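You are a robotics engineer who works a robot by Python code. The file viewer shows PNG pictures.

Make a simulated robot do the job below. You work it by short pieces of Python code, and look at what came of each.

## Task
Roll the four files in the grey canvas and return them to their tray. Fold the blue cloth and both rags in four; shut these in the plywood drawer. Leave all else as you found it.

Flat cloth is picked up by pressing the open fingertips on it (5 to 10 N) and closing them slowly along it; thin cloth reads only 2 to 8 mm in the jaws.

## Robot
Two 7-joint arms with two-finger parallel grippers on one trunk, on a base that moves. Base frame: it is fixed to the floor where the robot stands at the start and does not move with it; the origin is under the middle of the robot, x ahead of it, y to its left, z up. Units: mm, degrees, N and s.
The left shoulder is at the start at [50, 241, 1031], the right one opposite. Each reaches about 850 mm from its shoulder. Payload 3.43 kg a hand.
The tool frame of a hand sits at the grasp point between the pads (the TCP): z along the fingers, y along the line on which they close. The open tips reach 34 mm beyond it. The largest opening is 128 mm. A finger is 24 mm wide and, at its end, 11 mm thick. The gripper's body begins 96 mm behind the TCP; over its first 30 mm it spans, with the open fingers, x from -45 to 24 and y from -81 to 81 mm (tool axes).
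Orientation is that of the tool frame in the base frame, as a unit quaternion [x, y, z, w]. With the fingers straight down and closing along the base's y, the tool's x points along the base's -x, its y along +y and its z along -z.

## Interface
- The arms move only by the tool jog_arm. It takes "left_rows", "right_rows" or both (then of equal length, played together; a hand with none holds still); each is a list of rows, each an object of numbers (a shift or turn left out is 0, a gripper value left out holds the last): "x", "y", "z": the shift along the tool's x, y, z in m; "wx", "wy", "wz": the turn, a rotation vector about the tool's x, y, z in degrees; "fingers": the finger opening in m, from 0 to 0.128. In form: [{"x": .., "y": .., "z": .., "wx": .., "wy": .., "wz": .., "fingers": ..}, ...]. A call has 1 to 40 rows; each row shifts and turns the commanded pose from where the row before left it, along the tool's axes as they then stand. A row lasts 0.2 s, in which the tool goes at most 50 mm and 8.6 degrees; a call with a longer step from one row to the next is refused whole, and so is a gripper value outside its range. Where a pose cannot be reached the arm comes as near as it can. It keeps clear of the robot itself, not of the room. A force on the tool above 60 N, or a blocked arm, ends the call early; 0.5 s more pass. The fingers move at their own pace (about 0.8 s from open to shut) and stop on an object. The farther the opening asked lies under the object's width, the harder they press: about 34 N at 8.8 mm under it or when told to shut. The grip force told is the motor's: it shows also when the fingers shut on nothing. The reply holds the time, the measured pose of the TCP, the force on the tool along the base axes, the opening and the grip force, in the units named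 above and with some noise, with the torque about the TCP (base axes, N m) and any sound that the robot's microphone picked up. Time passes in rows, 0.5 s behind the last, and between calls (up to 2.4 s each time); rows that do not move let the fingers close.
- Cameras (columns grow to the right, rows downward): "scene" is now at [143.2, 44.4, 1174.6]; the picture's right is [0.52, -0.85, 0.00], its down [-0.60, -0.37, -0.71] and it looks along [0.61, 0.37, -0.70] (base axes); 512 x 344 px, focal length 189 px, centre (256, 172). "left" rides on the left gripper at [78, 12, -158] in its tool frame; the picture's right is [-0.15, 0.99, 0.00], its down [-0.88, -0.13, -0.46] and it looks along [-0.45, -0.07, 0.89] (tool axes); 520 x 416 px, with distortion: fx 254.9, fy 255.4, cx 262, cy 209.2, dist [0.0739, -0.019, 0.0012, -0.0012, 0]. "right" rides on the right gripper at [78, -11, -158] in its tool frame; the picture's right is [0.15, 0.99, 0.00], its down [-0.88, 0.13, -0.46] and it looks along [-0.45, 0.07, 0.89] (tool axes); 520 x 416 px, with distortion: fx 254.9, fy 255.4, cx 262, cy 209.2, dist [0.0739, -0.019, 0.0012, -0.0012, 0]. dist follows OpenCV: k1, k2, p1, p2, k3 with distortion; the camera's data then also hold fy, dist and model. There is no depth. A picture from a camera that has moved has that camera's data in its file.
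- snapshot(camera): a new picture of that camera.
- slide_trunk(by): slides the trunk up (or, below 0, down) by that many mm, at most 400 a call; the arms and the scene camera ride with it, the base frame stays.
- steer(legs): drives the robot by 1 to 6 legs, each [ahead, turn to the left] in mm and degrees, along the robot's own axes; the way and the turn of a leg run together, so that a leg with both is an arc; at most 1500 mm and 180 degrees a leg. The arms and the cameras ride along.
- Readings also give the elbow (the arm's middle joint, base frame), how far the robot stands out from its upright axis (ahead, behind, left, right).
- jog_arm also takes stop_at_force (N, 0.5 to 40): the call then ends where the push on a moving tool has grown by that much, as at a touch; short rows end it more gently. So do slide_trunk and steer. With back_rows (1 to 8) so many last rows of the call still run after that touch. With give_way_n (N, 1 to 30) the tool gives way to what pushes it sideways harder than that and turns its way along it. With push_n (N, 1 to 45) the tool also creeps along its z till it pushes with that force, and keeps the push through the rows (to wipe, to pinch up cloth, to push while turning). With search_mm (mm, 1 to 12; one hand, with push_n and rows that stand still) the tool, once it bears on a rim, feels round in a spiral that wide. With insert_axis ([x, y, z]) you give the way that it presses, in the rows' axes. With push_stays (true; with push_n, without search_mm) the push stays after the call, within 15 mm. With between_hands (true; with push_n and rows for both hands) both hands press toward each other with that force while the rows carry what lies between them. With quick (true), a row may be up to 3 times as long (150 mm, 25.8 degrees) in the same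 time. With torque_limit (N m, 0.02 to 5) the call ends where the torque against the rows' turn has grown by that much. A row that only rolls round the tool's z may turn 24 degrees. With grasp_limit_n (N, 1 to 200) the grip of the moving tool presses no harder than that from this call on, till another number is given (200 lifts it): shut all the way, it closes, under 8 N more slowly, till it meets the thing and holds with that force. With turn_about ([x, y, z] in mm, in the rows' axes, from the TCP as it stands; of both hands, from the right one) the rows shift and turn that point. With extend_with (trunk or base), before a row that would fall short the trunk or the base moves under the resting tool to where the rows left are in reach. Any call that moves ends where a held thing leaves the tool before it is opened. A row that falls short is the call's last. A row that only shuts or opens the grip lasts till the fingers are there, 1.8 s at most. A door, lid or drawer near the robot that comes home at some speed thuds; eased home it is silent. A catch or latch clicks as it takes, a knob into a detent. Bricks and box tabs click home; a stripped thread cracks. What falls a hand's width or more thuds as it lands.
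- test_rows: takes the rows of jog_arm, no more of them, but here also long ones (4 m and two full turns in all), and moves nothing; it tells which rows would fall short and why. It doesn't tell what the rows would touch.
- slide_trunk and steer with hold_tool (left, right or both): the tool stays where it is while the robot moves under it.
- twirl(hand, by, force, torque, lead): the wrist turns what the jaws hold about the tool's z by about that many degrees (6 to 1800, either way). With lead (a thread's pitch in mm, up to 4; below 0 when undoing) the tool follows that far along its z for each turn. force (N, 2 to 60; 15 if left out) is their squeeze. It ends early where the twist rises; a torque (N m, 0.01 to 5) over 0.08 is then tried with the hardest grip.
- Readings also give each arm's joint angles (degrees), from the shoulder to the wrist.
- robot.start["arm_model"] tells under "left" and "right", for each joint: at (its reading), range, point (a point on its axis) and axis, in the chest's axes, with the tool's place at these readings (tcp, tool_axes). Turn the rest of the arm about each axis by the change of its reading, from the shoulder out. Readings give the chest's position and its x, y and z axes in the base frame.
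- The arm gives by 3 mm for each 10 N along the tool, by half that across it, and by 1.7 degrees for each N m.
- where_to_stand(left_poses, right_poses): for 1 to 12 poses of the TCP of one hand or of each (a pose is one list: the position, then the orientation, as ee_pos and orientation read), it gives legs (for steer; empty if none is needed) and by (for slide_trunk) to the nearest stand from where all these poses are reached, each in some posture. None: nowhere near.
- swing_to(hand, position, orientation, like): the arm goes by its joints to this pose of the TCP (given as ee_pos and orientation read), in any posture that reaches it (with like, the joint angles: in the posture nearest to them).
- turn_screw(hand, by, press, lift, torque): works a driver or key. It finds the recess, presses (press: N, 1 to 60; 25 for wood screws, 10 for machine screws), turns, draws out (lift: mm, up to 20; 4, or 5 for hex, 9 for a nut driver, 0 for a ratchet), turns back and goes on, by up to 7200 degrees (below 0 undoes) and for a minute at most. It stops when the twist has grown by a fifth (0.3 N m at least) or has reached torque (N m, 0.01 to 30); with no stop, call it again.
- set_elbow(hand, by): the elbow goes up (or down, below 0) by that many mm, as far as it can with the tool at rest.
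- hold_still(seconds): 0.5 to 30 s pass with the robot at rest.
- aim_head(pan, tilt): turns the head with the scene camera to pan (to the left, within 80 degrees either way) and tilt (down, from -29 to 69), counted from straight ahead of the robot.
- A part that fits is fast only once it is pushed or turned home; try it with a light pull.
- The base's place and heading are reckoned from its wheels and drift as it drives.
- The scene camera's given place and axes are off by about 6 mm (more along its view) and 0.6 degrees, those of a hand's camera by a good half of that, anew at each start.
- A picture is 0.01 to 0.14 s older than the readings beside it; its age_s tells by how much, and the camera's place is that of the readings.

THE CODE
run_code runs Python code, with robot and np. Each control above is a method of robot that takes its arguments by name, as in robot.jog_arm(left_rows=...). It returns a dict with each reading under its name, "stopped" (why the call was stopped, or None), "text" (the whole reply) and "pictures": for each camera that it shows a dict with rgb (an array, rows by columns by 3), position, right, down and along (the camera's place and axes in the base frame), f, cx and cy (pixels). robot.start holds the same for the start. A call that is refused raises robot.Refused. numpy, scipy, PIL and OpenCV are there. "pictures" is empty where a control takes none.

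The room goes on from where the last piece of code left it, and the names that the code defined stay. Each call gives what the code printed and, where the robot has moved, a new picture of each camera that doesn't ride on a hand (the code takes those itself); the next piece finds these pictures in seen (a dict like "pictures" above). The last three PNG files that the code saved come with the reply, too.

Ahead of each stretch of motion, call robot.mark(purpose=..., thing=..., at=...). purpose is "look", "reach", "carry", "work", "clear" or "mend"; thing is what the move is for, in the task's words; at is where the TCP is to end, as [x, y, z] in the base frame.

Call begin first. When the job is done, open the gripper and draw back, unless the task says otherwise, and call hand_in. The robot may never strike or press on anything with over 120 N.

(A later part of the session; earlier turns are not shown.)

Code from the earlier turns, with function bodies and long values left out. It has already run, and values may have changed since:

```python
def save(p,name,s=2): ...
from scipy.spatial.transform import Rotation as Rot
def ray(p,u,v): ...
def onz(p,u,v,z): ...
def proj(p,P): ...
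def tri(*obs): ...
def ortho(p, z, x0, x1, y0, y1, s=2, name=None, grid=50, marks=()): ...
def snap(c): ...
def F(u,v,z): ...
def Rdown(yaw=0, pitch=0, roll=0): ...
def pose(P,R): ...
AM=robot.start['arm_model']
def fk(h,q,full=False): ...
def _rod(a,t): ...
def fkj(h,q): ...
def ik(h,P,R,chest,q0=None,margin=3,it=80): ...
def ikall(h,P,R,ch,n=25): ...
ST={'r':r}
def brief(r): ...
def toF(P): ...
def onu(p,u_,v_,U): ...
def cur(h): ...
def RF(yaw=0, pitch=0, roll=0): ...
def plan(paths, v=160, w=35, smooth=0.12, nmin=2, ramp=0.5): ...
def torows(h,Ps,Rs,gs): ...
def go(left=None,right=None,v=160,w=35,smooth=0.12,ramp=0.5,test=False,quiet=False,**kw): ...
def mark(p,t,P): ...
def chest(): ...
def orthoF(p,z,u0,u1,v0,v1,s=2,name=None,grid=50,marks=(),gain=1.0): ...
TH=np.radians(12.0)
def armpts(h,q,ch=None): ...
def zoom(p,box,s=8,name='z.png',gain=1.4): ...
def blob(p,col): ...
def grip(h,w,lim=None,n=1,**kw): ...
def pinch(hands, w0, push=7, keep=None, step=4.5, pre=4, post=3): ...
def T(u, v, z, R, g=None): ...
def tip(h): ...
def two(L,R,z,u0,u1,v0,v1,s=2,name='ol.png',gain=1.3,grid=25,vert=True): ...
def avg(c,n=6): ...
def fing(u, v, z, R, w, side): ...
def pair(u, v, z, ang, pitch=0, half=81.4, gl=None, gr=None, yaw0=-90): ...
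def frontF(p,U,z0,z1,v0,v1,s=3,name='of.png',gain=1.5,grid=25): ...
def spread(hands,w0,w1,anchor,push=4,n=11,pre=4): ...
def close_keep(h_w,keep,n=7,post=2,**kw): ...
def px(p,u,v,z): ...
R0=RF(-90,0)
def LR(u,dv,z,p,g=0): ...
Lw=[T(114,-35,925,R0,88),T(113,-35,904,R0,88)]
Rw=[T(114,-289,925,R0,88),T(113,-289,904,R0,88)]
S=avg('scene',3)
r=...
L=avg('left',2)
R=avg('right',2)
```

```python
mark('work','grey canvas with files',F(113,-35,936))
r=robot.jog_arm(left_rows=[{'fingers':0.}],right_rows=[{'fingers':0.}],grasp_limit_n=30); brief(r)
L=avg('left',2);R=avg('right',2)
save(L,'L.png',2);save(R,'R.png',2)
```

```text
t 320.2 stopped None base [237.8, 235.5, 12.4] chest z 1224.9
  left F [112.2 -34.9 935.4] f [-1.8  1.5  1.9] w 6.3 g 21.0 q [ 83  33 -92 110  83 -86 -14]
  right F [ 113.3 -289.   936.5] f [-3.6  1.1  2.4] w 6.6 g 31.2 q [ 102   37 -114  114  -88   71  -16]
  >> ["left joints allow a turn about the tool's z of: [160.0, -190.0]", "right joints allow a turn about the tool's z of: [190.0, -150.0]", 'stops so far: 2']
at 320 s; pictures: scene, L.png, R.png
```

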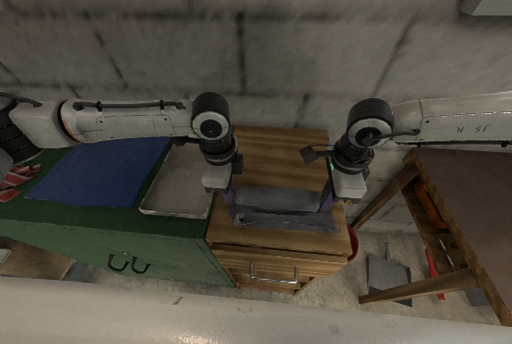

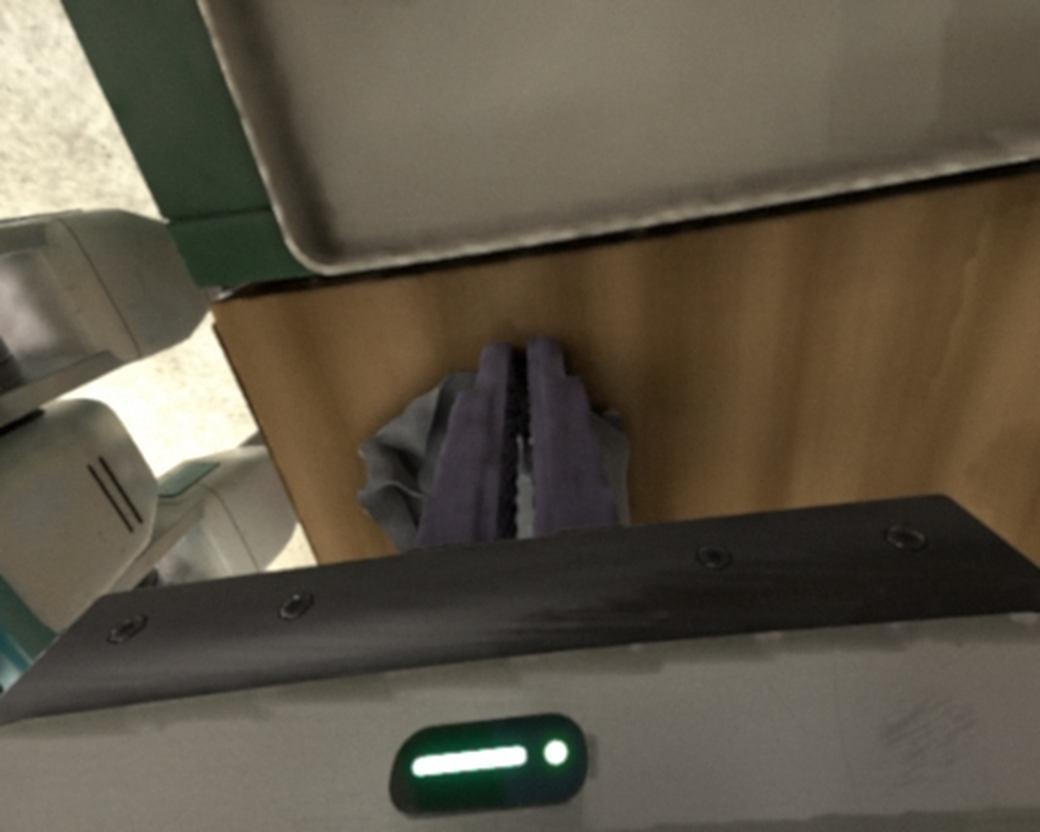

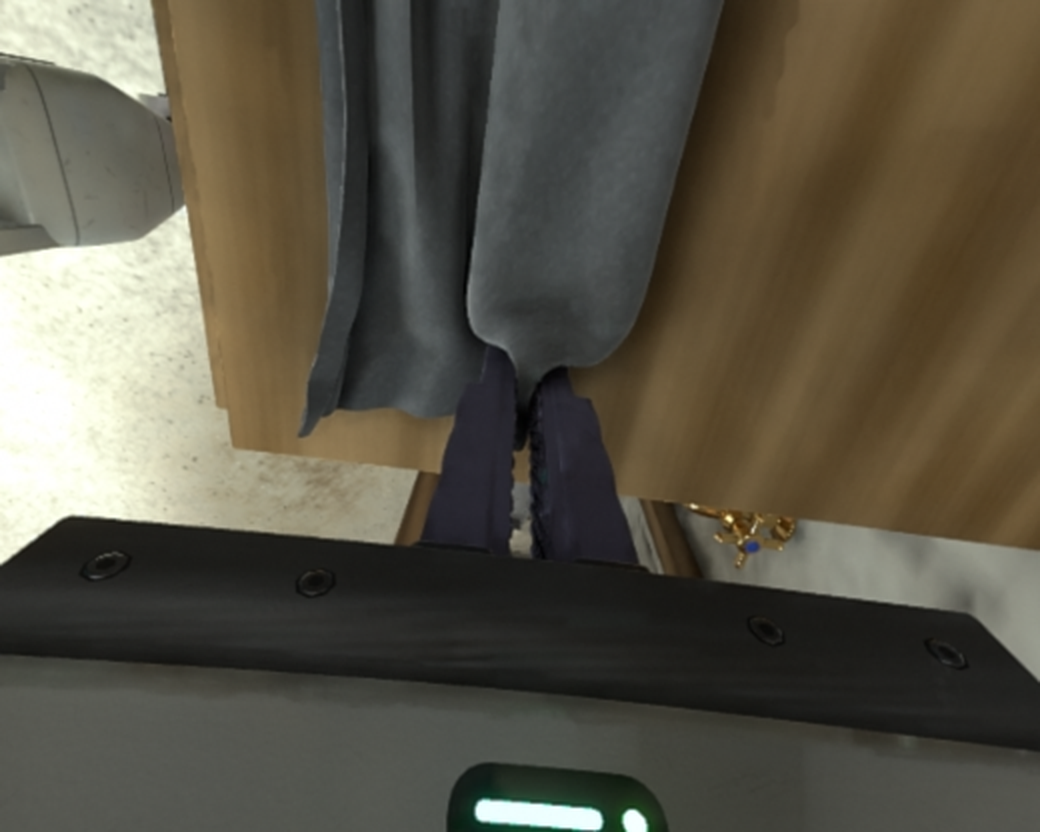

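```python
def rollpose(u,v,z,ang,p=0,half=125,lean=0,gl=None,gr=None):
    a=np.radians(ang); d=np.array([-np.sin(a),np.cos(a)])*half
    B=Rot.from_euler('z',TH)*Rot.from_euler('z',ang,degrees=True)*Rot.from_euler('y',-p,degrees=True)
    E=Rot.from_euler('z',-90,degrees=True)*Rot.from_quat([0,1,0,0])
    return T(u+d[0],v+d[1],z,B*Rot.from_euler('x',lean,degrees=True)*E,gl),T(u-d[0],v-d[1],z,B*E,gr)
w=[rollpose(113,-162,912,0,0,126),rollpose(113,-162,940,0,0,124)]
Lw=[x[0] for x in w];Rw=[x[1] for x in w]
mark('carry','grey canvas with files',Lw[-1][0])
go(left=Lw,right=Rw,v=35,w=25,ramp=0.5)
L=avg('left',2);R=avg('right',2);S=avg('scene',3)
save(L,'L.png',2);save(R,'R.png',2);zoom(S,(190,140,370,270),5,'S.png')
```

```text
t 322.6 stopped None base [237.8, 235.5, 12.4] chest z 1224.8
  left F [113.1 -36.6 973.7] f [-0.9  3.2 -2.8] w 5.6 g 31.1 q [ 87  33 -89 111  87 -90 -12]
  right F [ 113.5 -286.7  973.2] f [-0.4 -3.6 -0.8] w 6.3 g 30.3 q [ 105   38 -111  114  -84   75  -16]
  >> ["left joints allow a turn about the tool's z of: [160.0, -180.0]", "right joints allow a turn about the tool's z of: [190.0, -150.0]", 'stops so far: 2']
at 323 s; pictures: scene, L.png, R.png, S.png
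```

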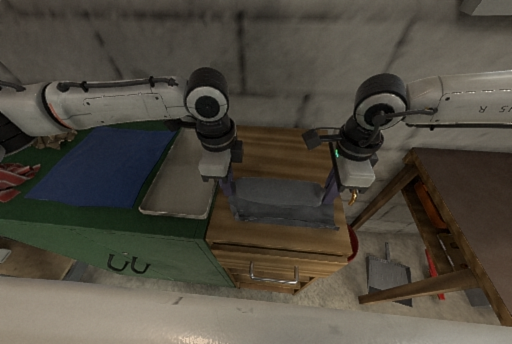

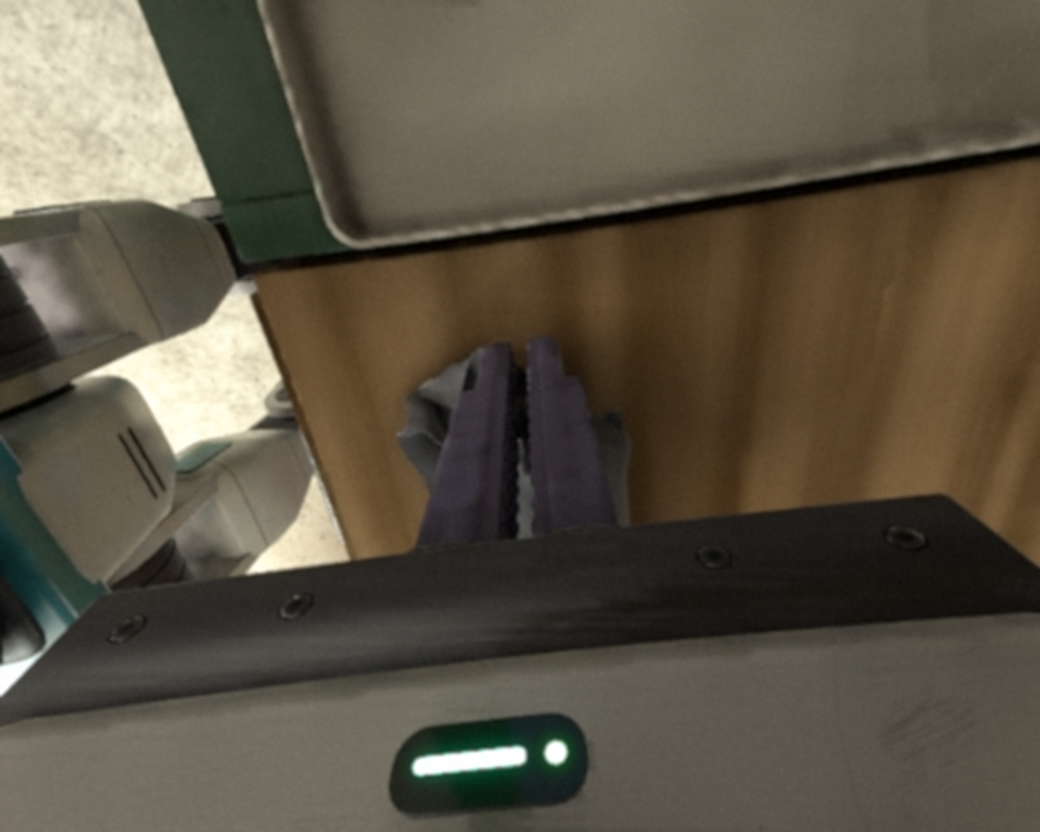

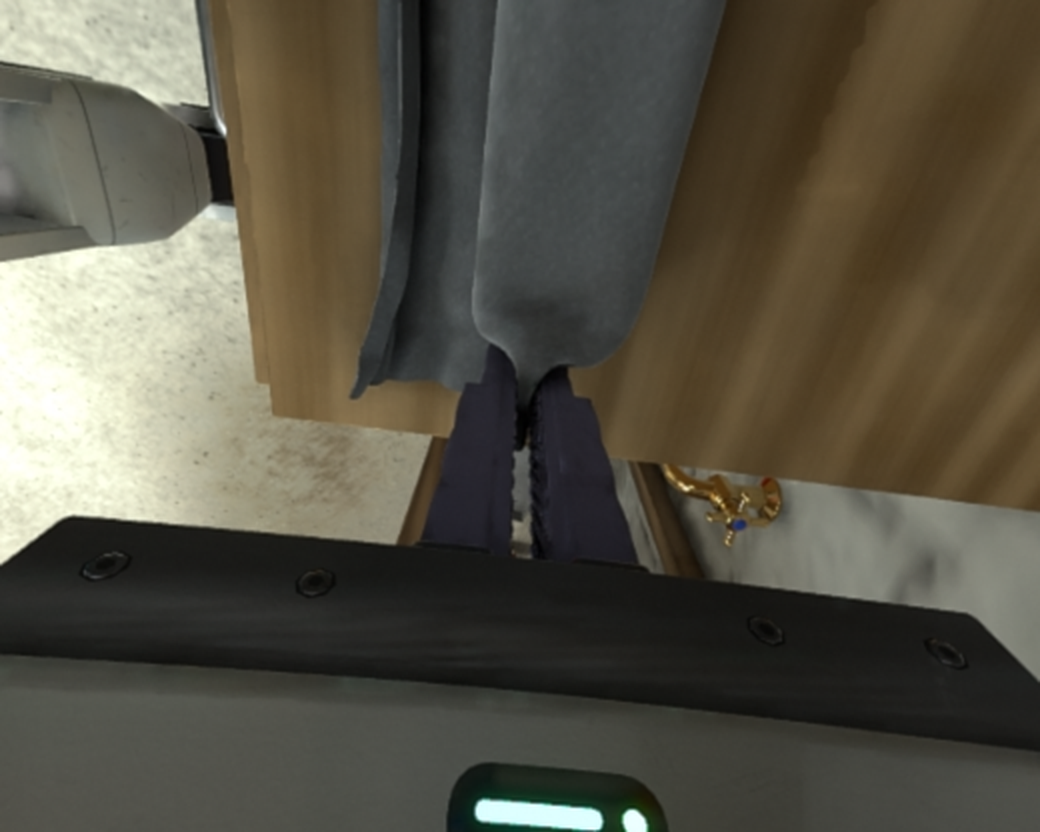

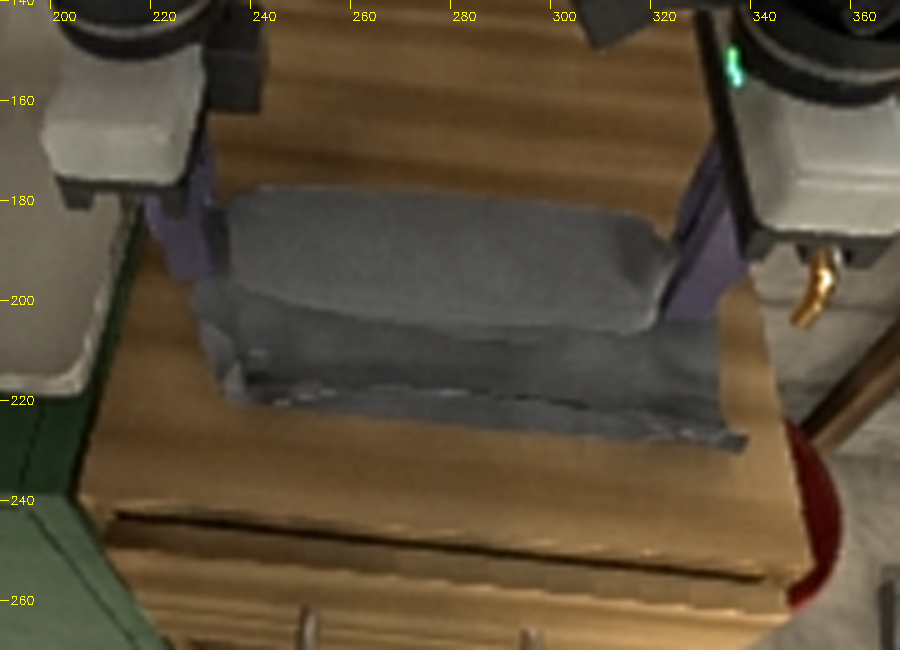

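```python
w=[rollpose(116,-160,975,-3,0,124.5),rollpose(140,-115,995,-25,-4,125,2),rollpose(185,-30,995,-60,-12,125.5,6),rollpose(212,55,990,-90,-18,126,10)]
w2=[rollpose(212,75,965,-90,-18,126,10),rollpose(212,105,935,-90,-18,126,10),rollpose(212,120,915,-90,-18,126,10)]
Lw=[x[0] for x in w];Rw=[x[1] for x in w]
t=go(left=Lw+[x[0] for x in w2],right=Rw+[x[1] for x in w2],v=90,w=22,test=True)
ch=chest()
for h,k in(('left',0),('right',1)):
    q=np.array(ST['r'][h+'_joint angles'])
    for x in w+w2:
        q,e=ik(h,x[k][0],x[k][1],ch,q); a=armpts(h,q)
        print(h,q.round(),round(e,1),'elbow',a[1].round(),'wrist',a[2].round())
# tray check in the scene picture
S=avg('scene',4); orthoF(S,915,0,450,-50,300,s=2,name='o.png',grid=25,gain=1.3)
```

```text
32 rows; right hand would fall short: row 31 (row 31: the arm would meet the robot's body; short by 9.0 mm and 0.0 degrees; no clear posture reaches the last pose from here; with extend_with the robot looks for a place from which the rows are in reach)
left [ 90.  33. -86. 109.  91. -93. -17.] 0.0 elbow [  29.  250. 1227.] wrist [ 123.  -36. 1245.]
left [ 93.  29. -87.  89.  93. -99. -55.] 0.1 elbow [  39.  231. 1239.] wrist [ 206.  -18. 1264.]
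left [  95.   15.  -92.   58.   85. -101. -109.] 0.1 elbow [  63.  159. 1249.] wrist [ 297.  -30. 1258.]
left [  95.   16.  -97.   61.   77.  -93. -138.] 0.0 elbow [  61.  166. 1251.] wrist [ 291.  -27. 1243.]
left [  93.   19.  -98.   63.   76.  -90. -138.] 0.0 elbow [  58.  181. 1239.] wrist [ 291.   -7. 1218.]
left [  91.   23.  -99.   64.   74.  -87. -139.] 0.0 elbow [  52.  201. 1226.] wrist [ 291.   23. 1188.]
left [  89.   25. -100.   64.   73.  -84. -140.] 0.0 elbow [  49.  209. 1216.] wrist [ 291.   38. 1168.]
right [ 109.   38. -108.  115.  -79.   78.  -13.] 0.0 elbow [   7. -561. 1302.] wrist [ 109. -284. 1245.]
right [ 110.   30. -106.  112.  -71.   78.   13.] 0.0 elbow [  26. -522. 1317.] wrist [ 104. -236. 1264.]
right [ 109.   12. -104.  100.  -66.   68.   52.] 0.1 elbow [  55. -432. 1319.] wrist [ 104. -141. 1259.]
right [ 109.   -9. -106.   83.  -67.   57.   86.] 0.1 elbow [  51. -318. 1319.] wrist [  86.  -28. 1247.]
right [ 106.  -13. -108.   79.  -68.   55.   86.] 0.1 elbow [  50. -296. 1302.] wrist [  86.   -8. 1222.]
right [ 102.  -19. -110.   71.  -69.   54.   84.] 0.1 elbow [  43. -264. 1277.] wrist [  86.   22. 1192.]
right [ 87. -20. -98.  66. -88.  65.  86.] 0.3 elbow [  46. -259. 1209.] wrist [  86.   36. 1172.]
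at 323 s; pictures: scene, o.png
```

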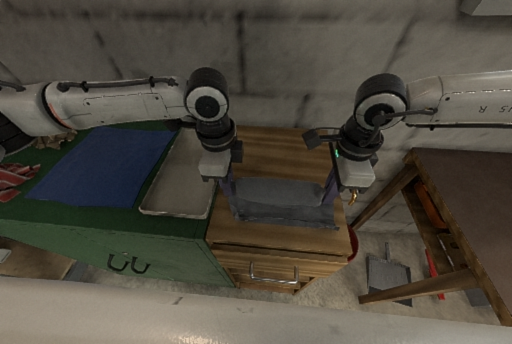

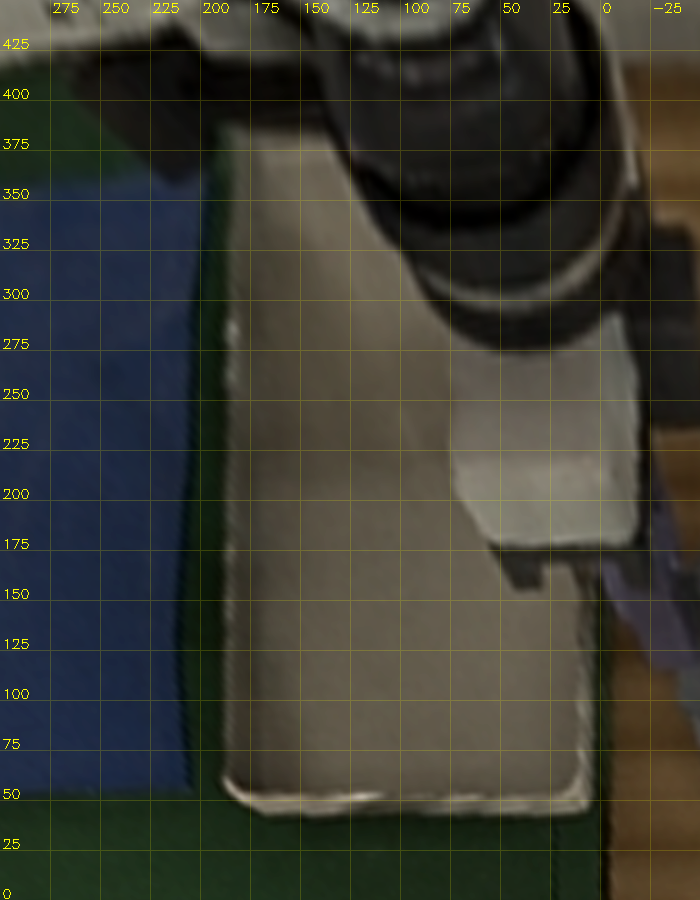

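```python
for vf,p in [(100,-18),(100,-12),(95,-10),(85,-8),(105,-15)]:
    w=[rollpose(116,-160,975,-3,0,124.5),rollpose(140,-120,995,-25,-3,125,2),rollpose(188,-45,995,-60,p*.6,125.5,6),rollpose(220,vf-62,988,-90,p,126,10)]
    w2=[rollpose(220,vf-42,962,-90,p,126,10),rollpose(220,vf-14,932,-90,p,126,10),rollpose(220,vf,912,-90,p,126,10)]
    print(vf,p,end=' ')
    t=go(left=[x[0] for x in w+w2],right=[x[1] for x in w+w2],v=90,w=22,test=True)
print(AM['right']['range'],AM['left']['range'])
```

```text
100 -18 32 rows; every row is in reach
100 -12 32 rows; right hand would fall short: row 30, 31, 32 (row 30: the arm would meet the robot's body; short by 13.0 mm and 0.0 degrees; no clear posture reaches the last pose from here; with extend_with the robot looks for a place from which the rows are in reach)
95 -10 31 rows; right hand would fall short: row 29, 30 (row 29: the arm would meet the robot's body; short by 18.0 mm and 0.0 degrees; no clear posture reaches the last pose from here; with extend_with the robot looks for a place from which the rows are in reach)
85 -8 31 rows; right hand would fall short: row 29, 30, 31 (row 29: the arm would meet the robot's body; short by 18.0 mm and 0.0 degrees; no clear posture reaches the last pose from here; with extend_with the robot looks for a place from which the rows are in reach)
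105 -15 32 rows; right hand would fall short: row 31, 32 (row 31: the arm would meet the robot's body; short by 8.0 mm and 0.0 degrees; no clear posture reaches the last pose from here; with extend_with the robot looks for a place from which the rows are in reach)
[[-66.0, 170.0], [-23.0, 147.0], [-147.0, 147.0], [2.0, 144.0], [-164.0, 164.0], [-115.0, 115.0], [-172.0, 172.0]] [[-66.0, 170.0], [-23.0, 147.0], [-147.0, 147.0], [2.0, 144.0], [-164.0, 164.0], [-115.0, 115.0], [-172.0, 172.0]]
at 323 s; pictures: scene
```

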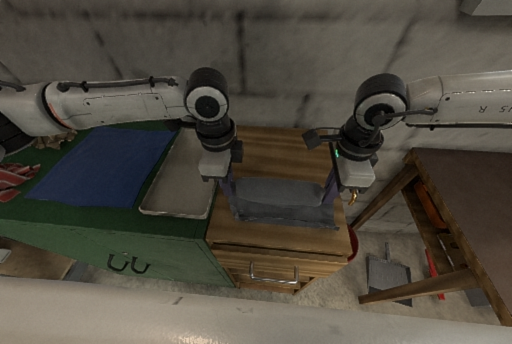

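```python
vf,p=100,-18
w=[rollpose(116,-160,975,-3,0,124.5),rollpose(140,-120,998,-25,-3,125,2),rollpose(188,-45,1000,-60,p*.6,125.5,6),rollpose(220,vf-58,992,-90,p,126,10)]
Lw=[x[0] for x in w];Rw=[x[1] for x in w]
# many short waypoints keep the hands' spacing exact
def dense(keys,n=6):
    K=np.array(keys,float); out=[]
    for i in range(len(K)-1):
        for s in np.linspace(0,1,n+1)[1:]: out.append(K[i]*(1-s)+K[i+1]*s)
    return out
keys=[(113,-162,940,0,0,124.5,0),(116,-160,975,-3,0,124.5,0),(140,-120,998,-25,-3,125,2),(188,-45,1000,-60,p*.6,125.5,6),(220,vf-58,992,-90,p,126,10)]
w=[rollpose(*k) for k in dense(keys,4)]
Lw=[x[0] for x in w];Rw=[x[1] for x in w]
t=go(left=Lw,right=Rw,v=90,w=22,test=True)
if 'every row' in t['text']:
    mark('carry','grey canvas with files',Lw[-1][0])
    go(left=Lw,right=Rw,v=90,w=22,ramp=0.7)
    L=avg('left',2);R=avg('right',2);S=avg('scene',3)
    save(L,'L.png',2);save(R,'R.png',2);zoom(S,(110,100,290,240),5,'S.png')
```

```text
27 rows; every row is in reach
t 328.8 stopped None base [237.8, 235.5, 12.4] chest z 1225.1
  left F [ 339.9   30.7 1024.5] f [ 0.2 -1.4 -0.4] w 5.2 g 30.4 q [  95   13  -96   57   76  -93 -139]
  right F [  94.1   31.5 1026.9] f [-1.1 -0.5  0. ] w 6.3 g 29.8 q [ 110   -6 -106   85  -66   56   85]
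  >> ["left joints allow a turn about the tool's z of: [30.0, -320.0]", "right joints allow a turn about the tool's z of: [100.0, -260.0]", 'stops so far: 2']
at 330 s; pictures: scene, L.png, R.png, S.png
```

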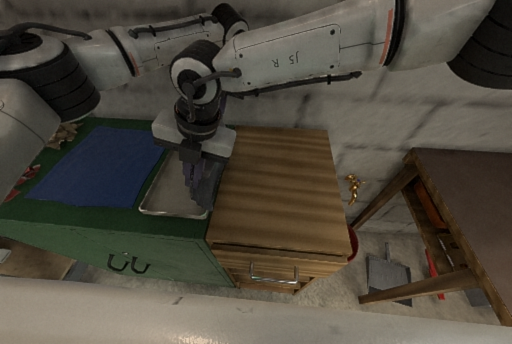

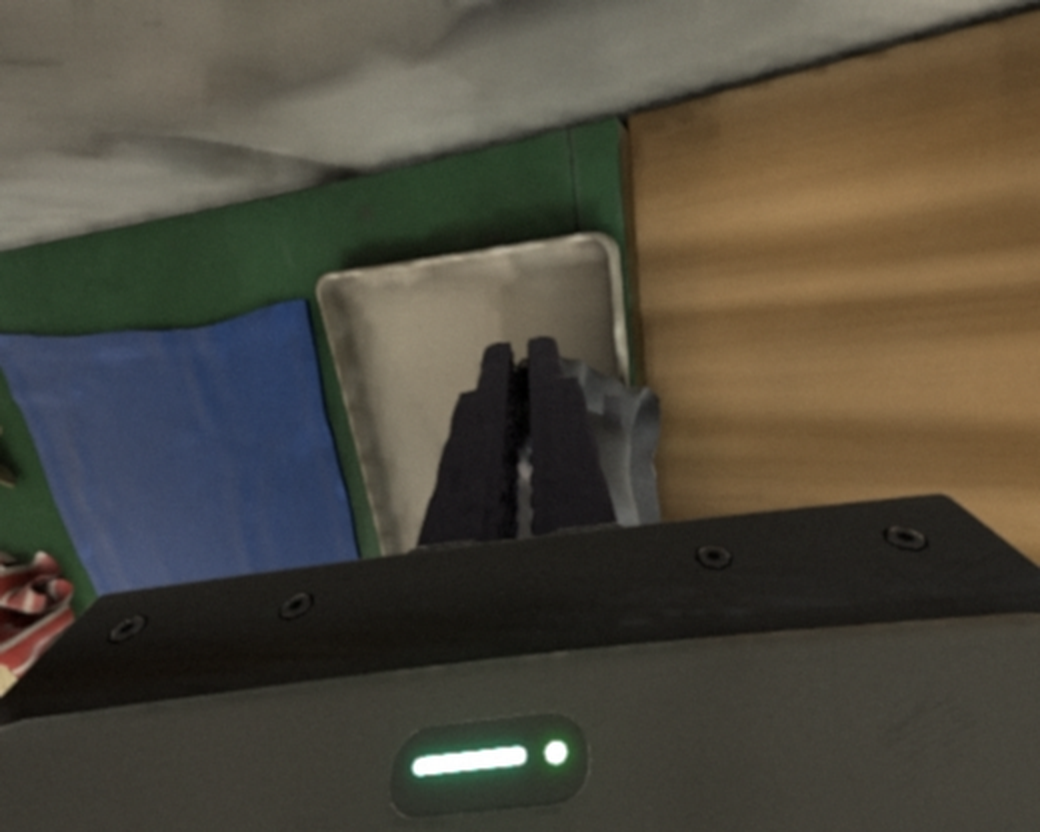

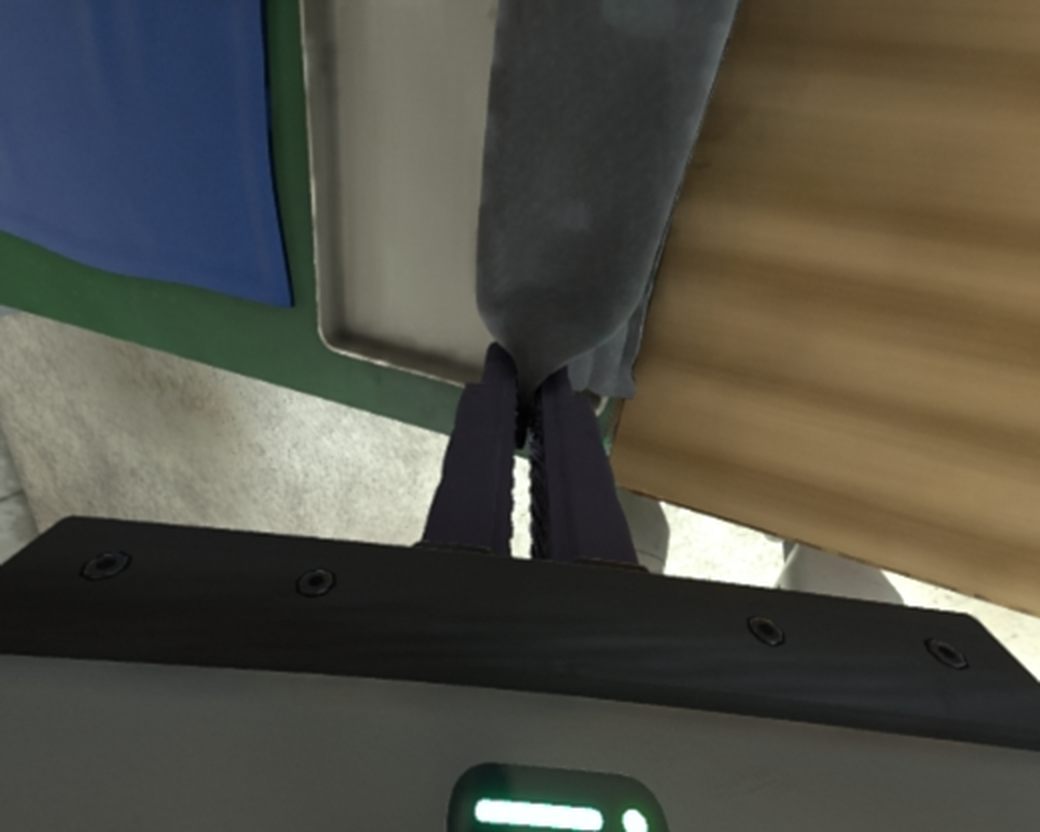

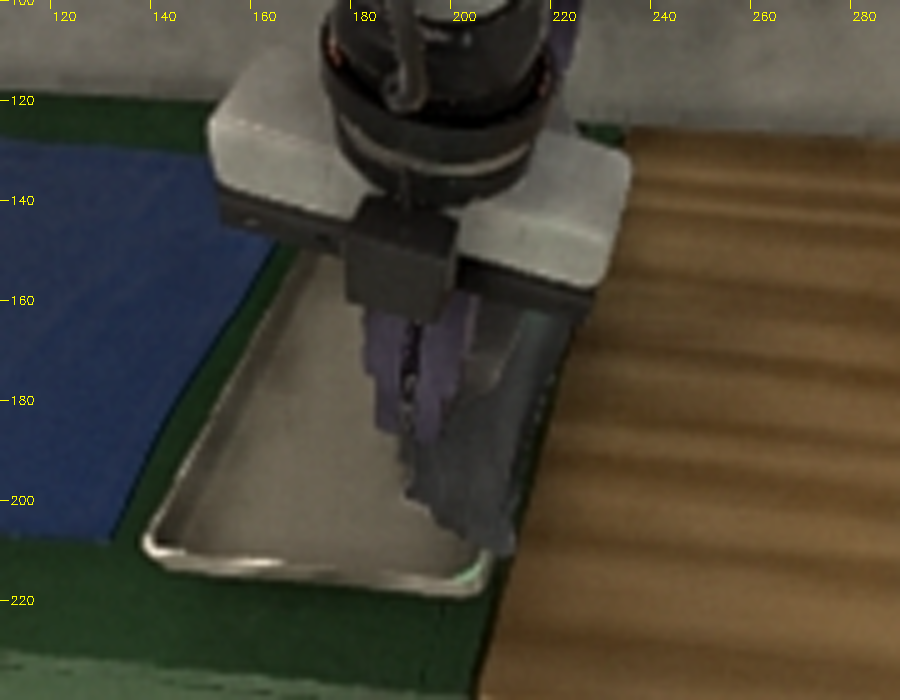

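```python
for vf,p in [(120,-23),(115,-21),(110,-20),(100,-18)]:
    keys=[(220,42,992,-90,-18,126,10),(221,78,985,-90,p*.5-9,126,10),(222,vf-8,958,-90,p,126,10),(222,vf,924,-90,p,126,10)]
    w=[rollpose(*k) for k in dense(keys,2)]
    Lw=[x[0] for x in w];Rw=[x[1] for x in w]
    t=go(left=Lw,right=Rw,v=60,w=22,test=True)
    if 'every row' in t['text']: break
print(vf,p)
if 'every row' in t['text']:
    mark('carry','grey canvas with files',Lw[-1][0])
    go(left=Lw,right=Rw,v=60,w=22,ramp=0.6)
    L=avg('left',2);R=avg('right',2);S=avg('scene',3)
    save(L,'L.png',2);save(R,'R.png',2);zoom(S,(110,100,290,240),5,'S.png')
```

```text
13 rows; every row is in reach
120 -23
t 336.2 stopped None base [237.8, 235.5, 12.4] chest z 1225.6
  left F [342.4 106.4 955.2] f [ 0.5  0.4 -1.4] w 5.2 g 30.7 q [  89   19 -101   58   71  -87 -141]
  right F [ 95.7 107.4 955.1] f [-0.3  2.6 -0.9] w 5.9 g 29.9 q [  97  -18 -108   70  -74   51   84]
  >> ["left joints allow a turn about the tool's z of: [30.0, -320.0]", "right joints allow a turn about the tool's z of: [10.0, -250.0]", 'stops so far: 2']
at 338 s; pictures: scene, L.png, R.png, S.png
```

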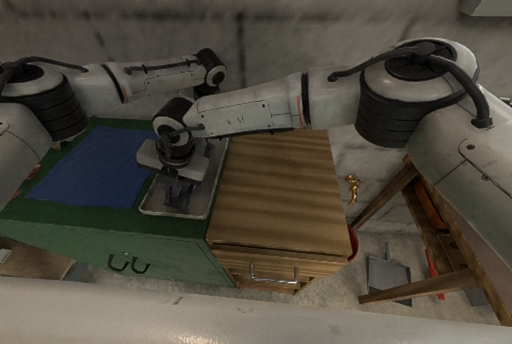

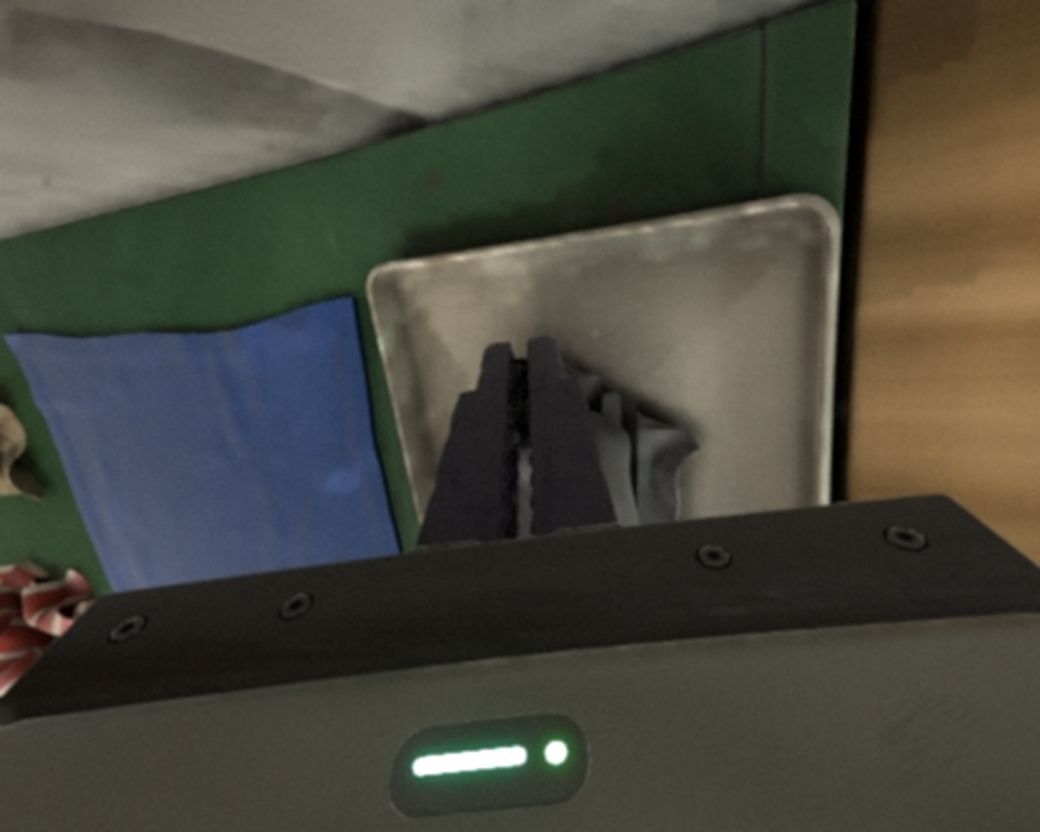

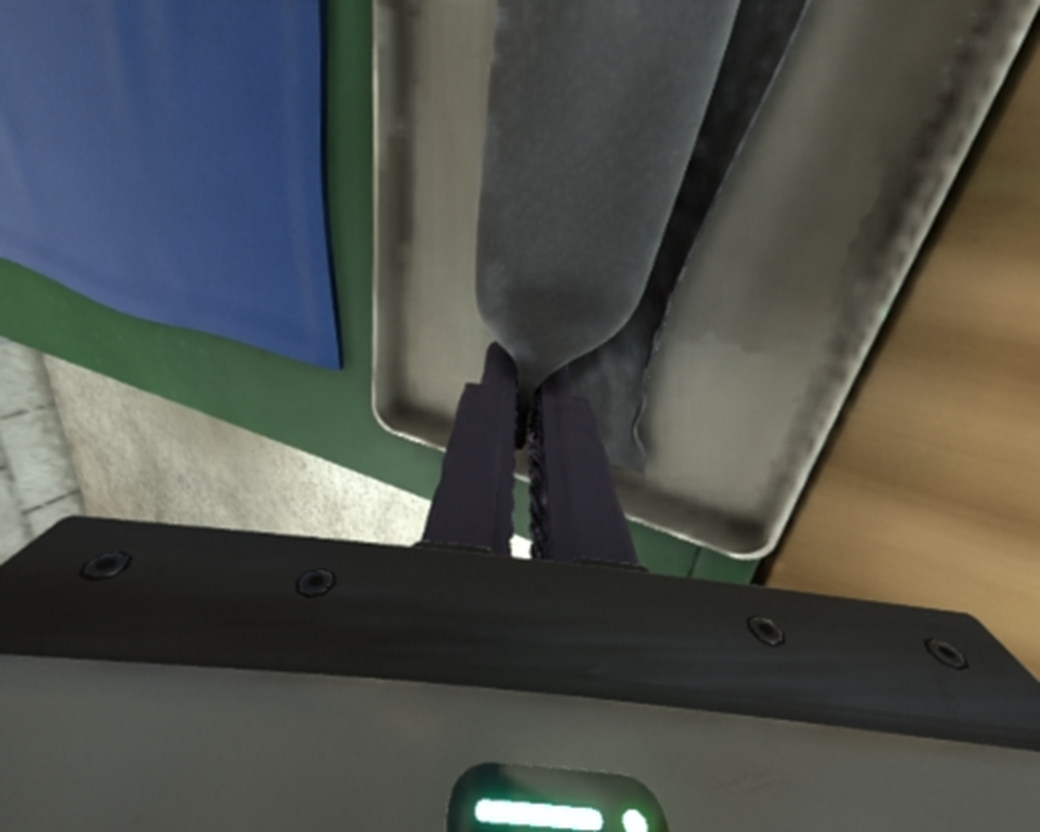

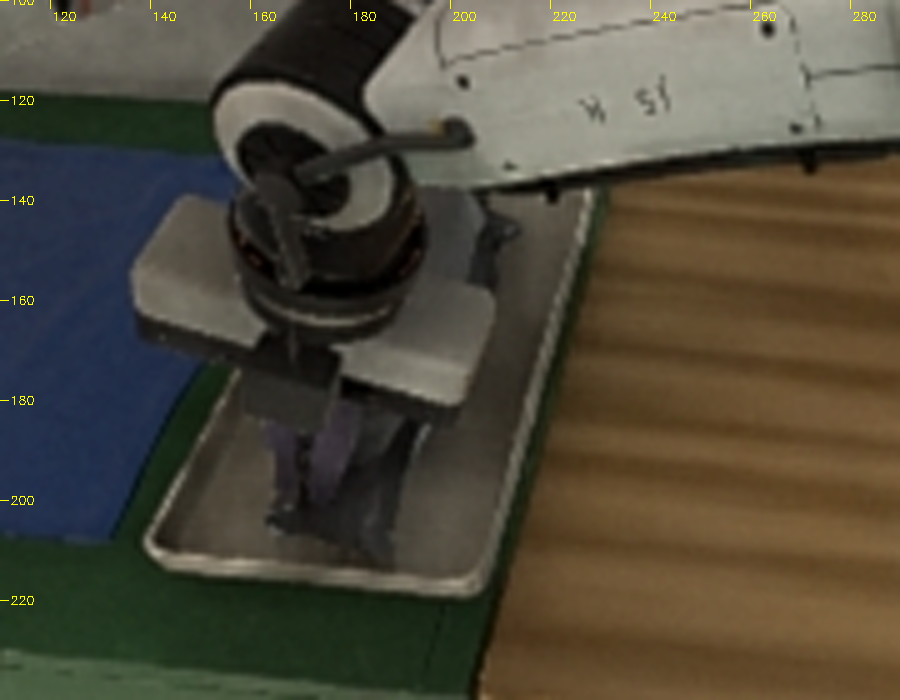

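```python
keys=[(222,120,924,-90,-23,126,10),(225,110,911,-90,-21,126,10)]
w=[rollpose(*k) for k in dense(keys,2)]
Lw=[x[0] for x in w];Rw=[x[1] for x in w]
t=go(left=Lw,right=Rw,v=20,w=22,test=True)
if 'every row' in t['text']:
    mark('carry','grey canvas with files',Lw[-1][0])
    go(left=Lw,right=Rw,v=20,w=22,ramp=0.3,stop_at_force=7)
    L=avg('left',2);R=avg('right',2);S=avg('scene',3)
    save(L,'L.png',2);save(R,'R.png',2);zoom(S,(110,100,290,240),5,'S.png')
    print(tip('left'),tip('right'))
```

```text
7 rows; every row is in reach
t 342.3 stopped None base [237.8, 235.5, 12.4] chest z 1225.7
  left F [344.6  97.6 943.8] f [-0.2  1.3  1.9] w 5.2 g 30.6 q [  88   18 -100   57   71  -85 -141]
  right F [ 98.4  97.2 944.5] f [0.7 1.4 2.8] w 6.3 g 29.9 q [  96  -17 -109   70  -74   51   83]
  >> ["left joints allow a turn about the tool's z of: [30.0, -320.0]", "right joints allow a turn about the tool's z of: [10.0, -250.0]", 'stops so far: 2']
[350.7 110.  912.7] [ 98.5 109.6 912.8]
at 343 s; pictures: scene, L.png, R.png, S.png
```

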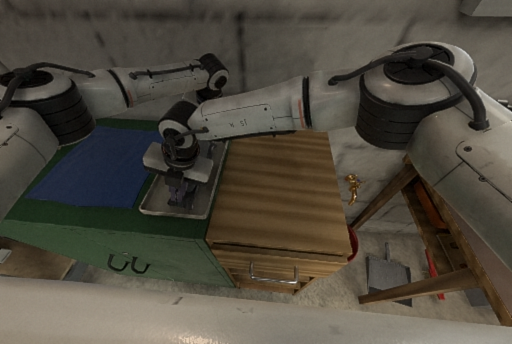

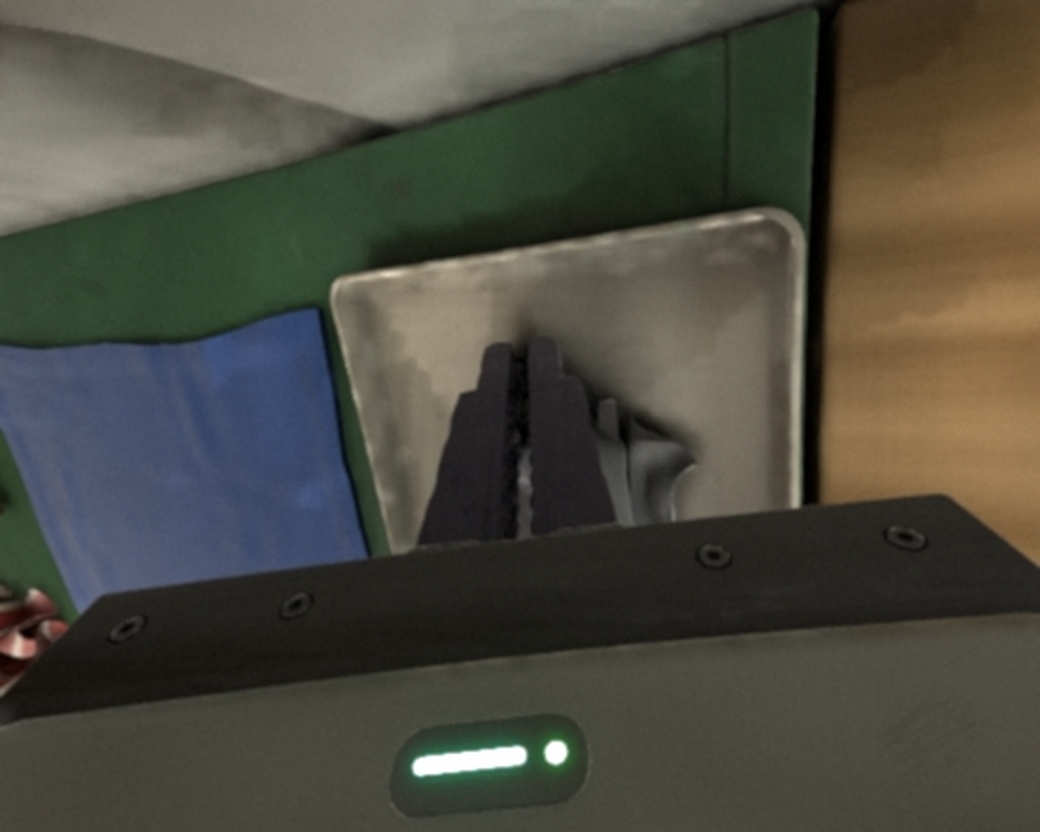

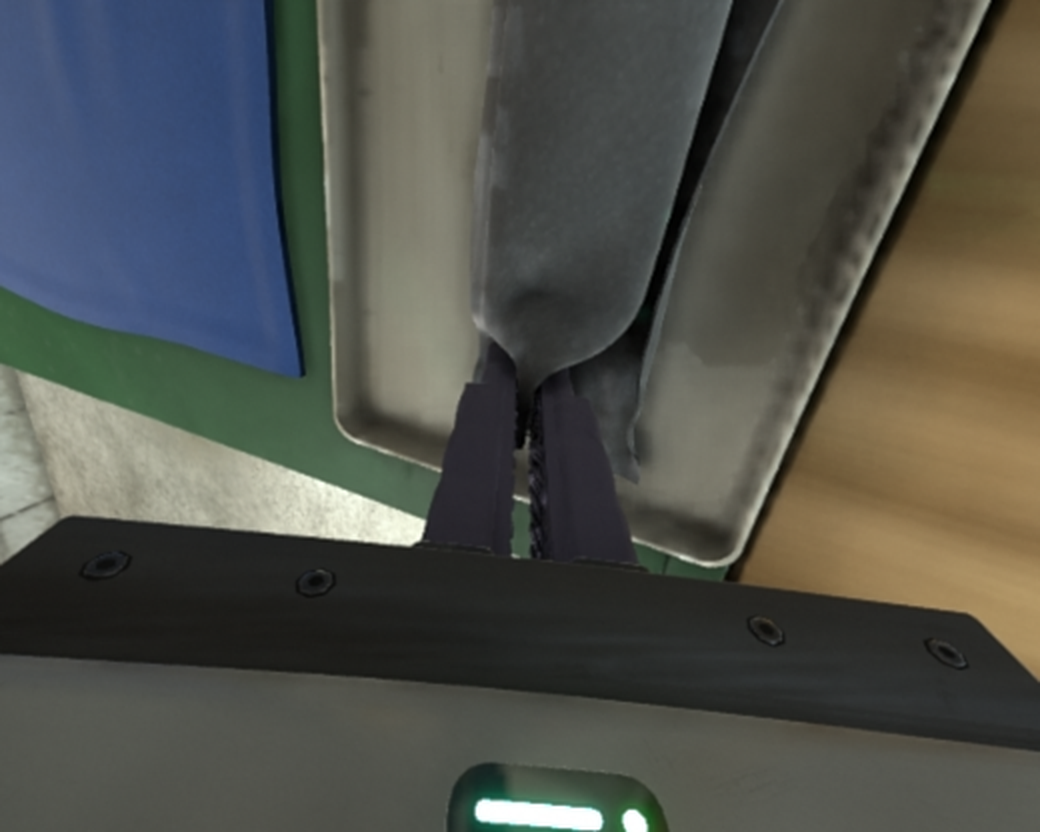

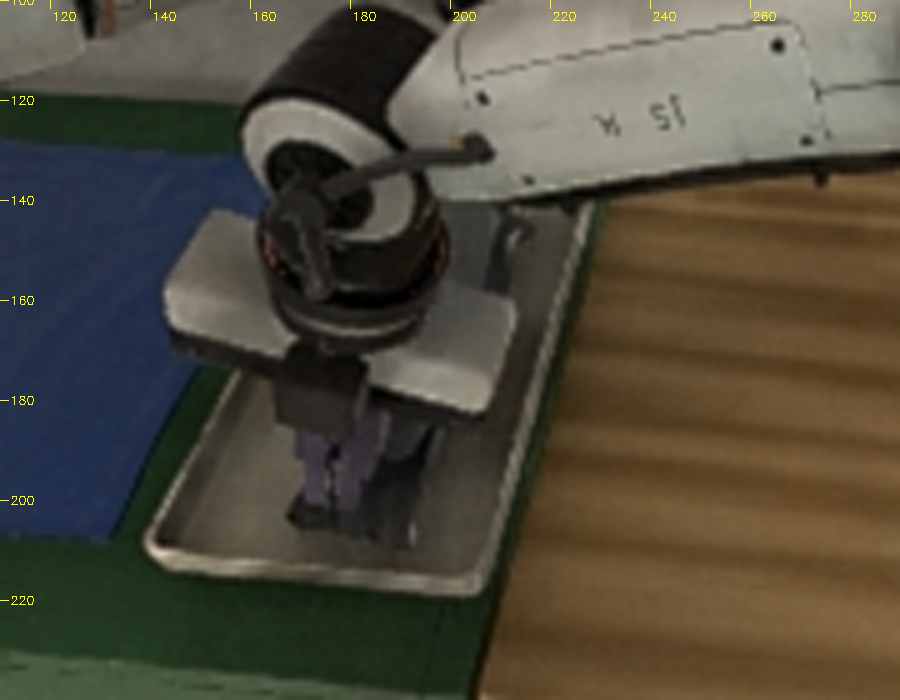

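```python
Pl,Rl=cur('left');Pr,Rr=cur('right')
mark('clear','grey canvas with files',Pl-Rl.apply([0,0,65]))
rows=[{'z':-0.001,'fingers':0.018},{'z':-0.002,'fingers':0.026},{'z':-0.002,'fingers':0.026},{'z':-0.003,'fingers':0.026},{'z':-0.006},{'z':-0.012},{'z':-0.016},{'z':-0.016},{'z':-0.010}]
t=robot.test_rows(left_rows=rows,right_rows=rows);print(t['text'])
r=robot.jog_arm(left_rows=rows,right_rows=rows,grasp_limit_n=200);brief(r)
L=avg('left',3);R=avg('right',3);S=avg('scene',3)
save(L,'L.png',2);save(R,'R.png',2);zoom(S,(110,100,290,240),5,'S.png')
```

```text
every row is in reach
t 345.3 stopped None base [237.8, 235.5, 12.4] chest z 1224.9
  left F [ 333.    74.2 1005.2] f [-0.8  2.3 -0.8] w 25.9 g 0.1 q [  94   18  -99   62   75  -92 -139]
  right F [  98.9   73.2 1006.4] f [ 0.6 -0.5  0.3] w 25.9 g 0.0 q [ 103  -11 -104   77  -71   55   85]
  >> ["left joints allow a turn about the tool's z of: [30.0, -310.0]", "right joints allow a turn about the tool's z of: [90.0, -250.0]", 'stops so far: 2']
at 345 s; pictures: scene, L.png, R.png, S.png
```

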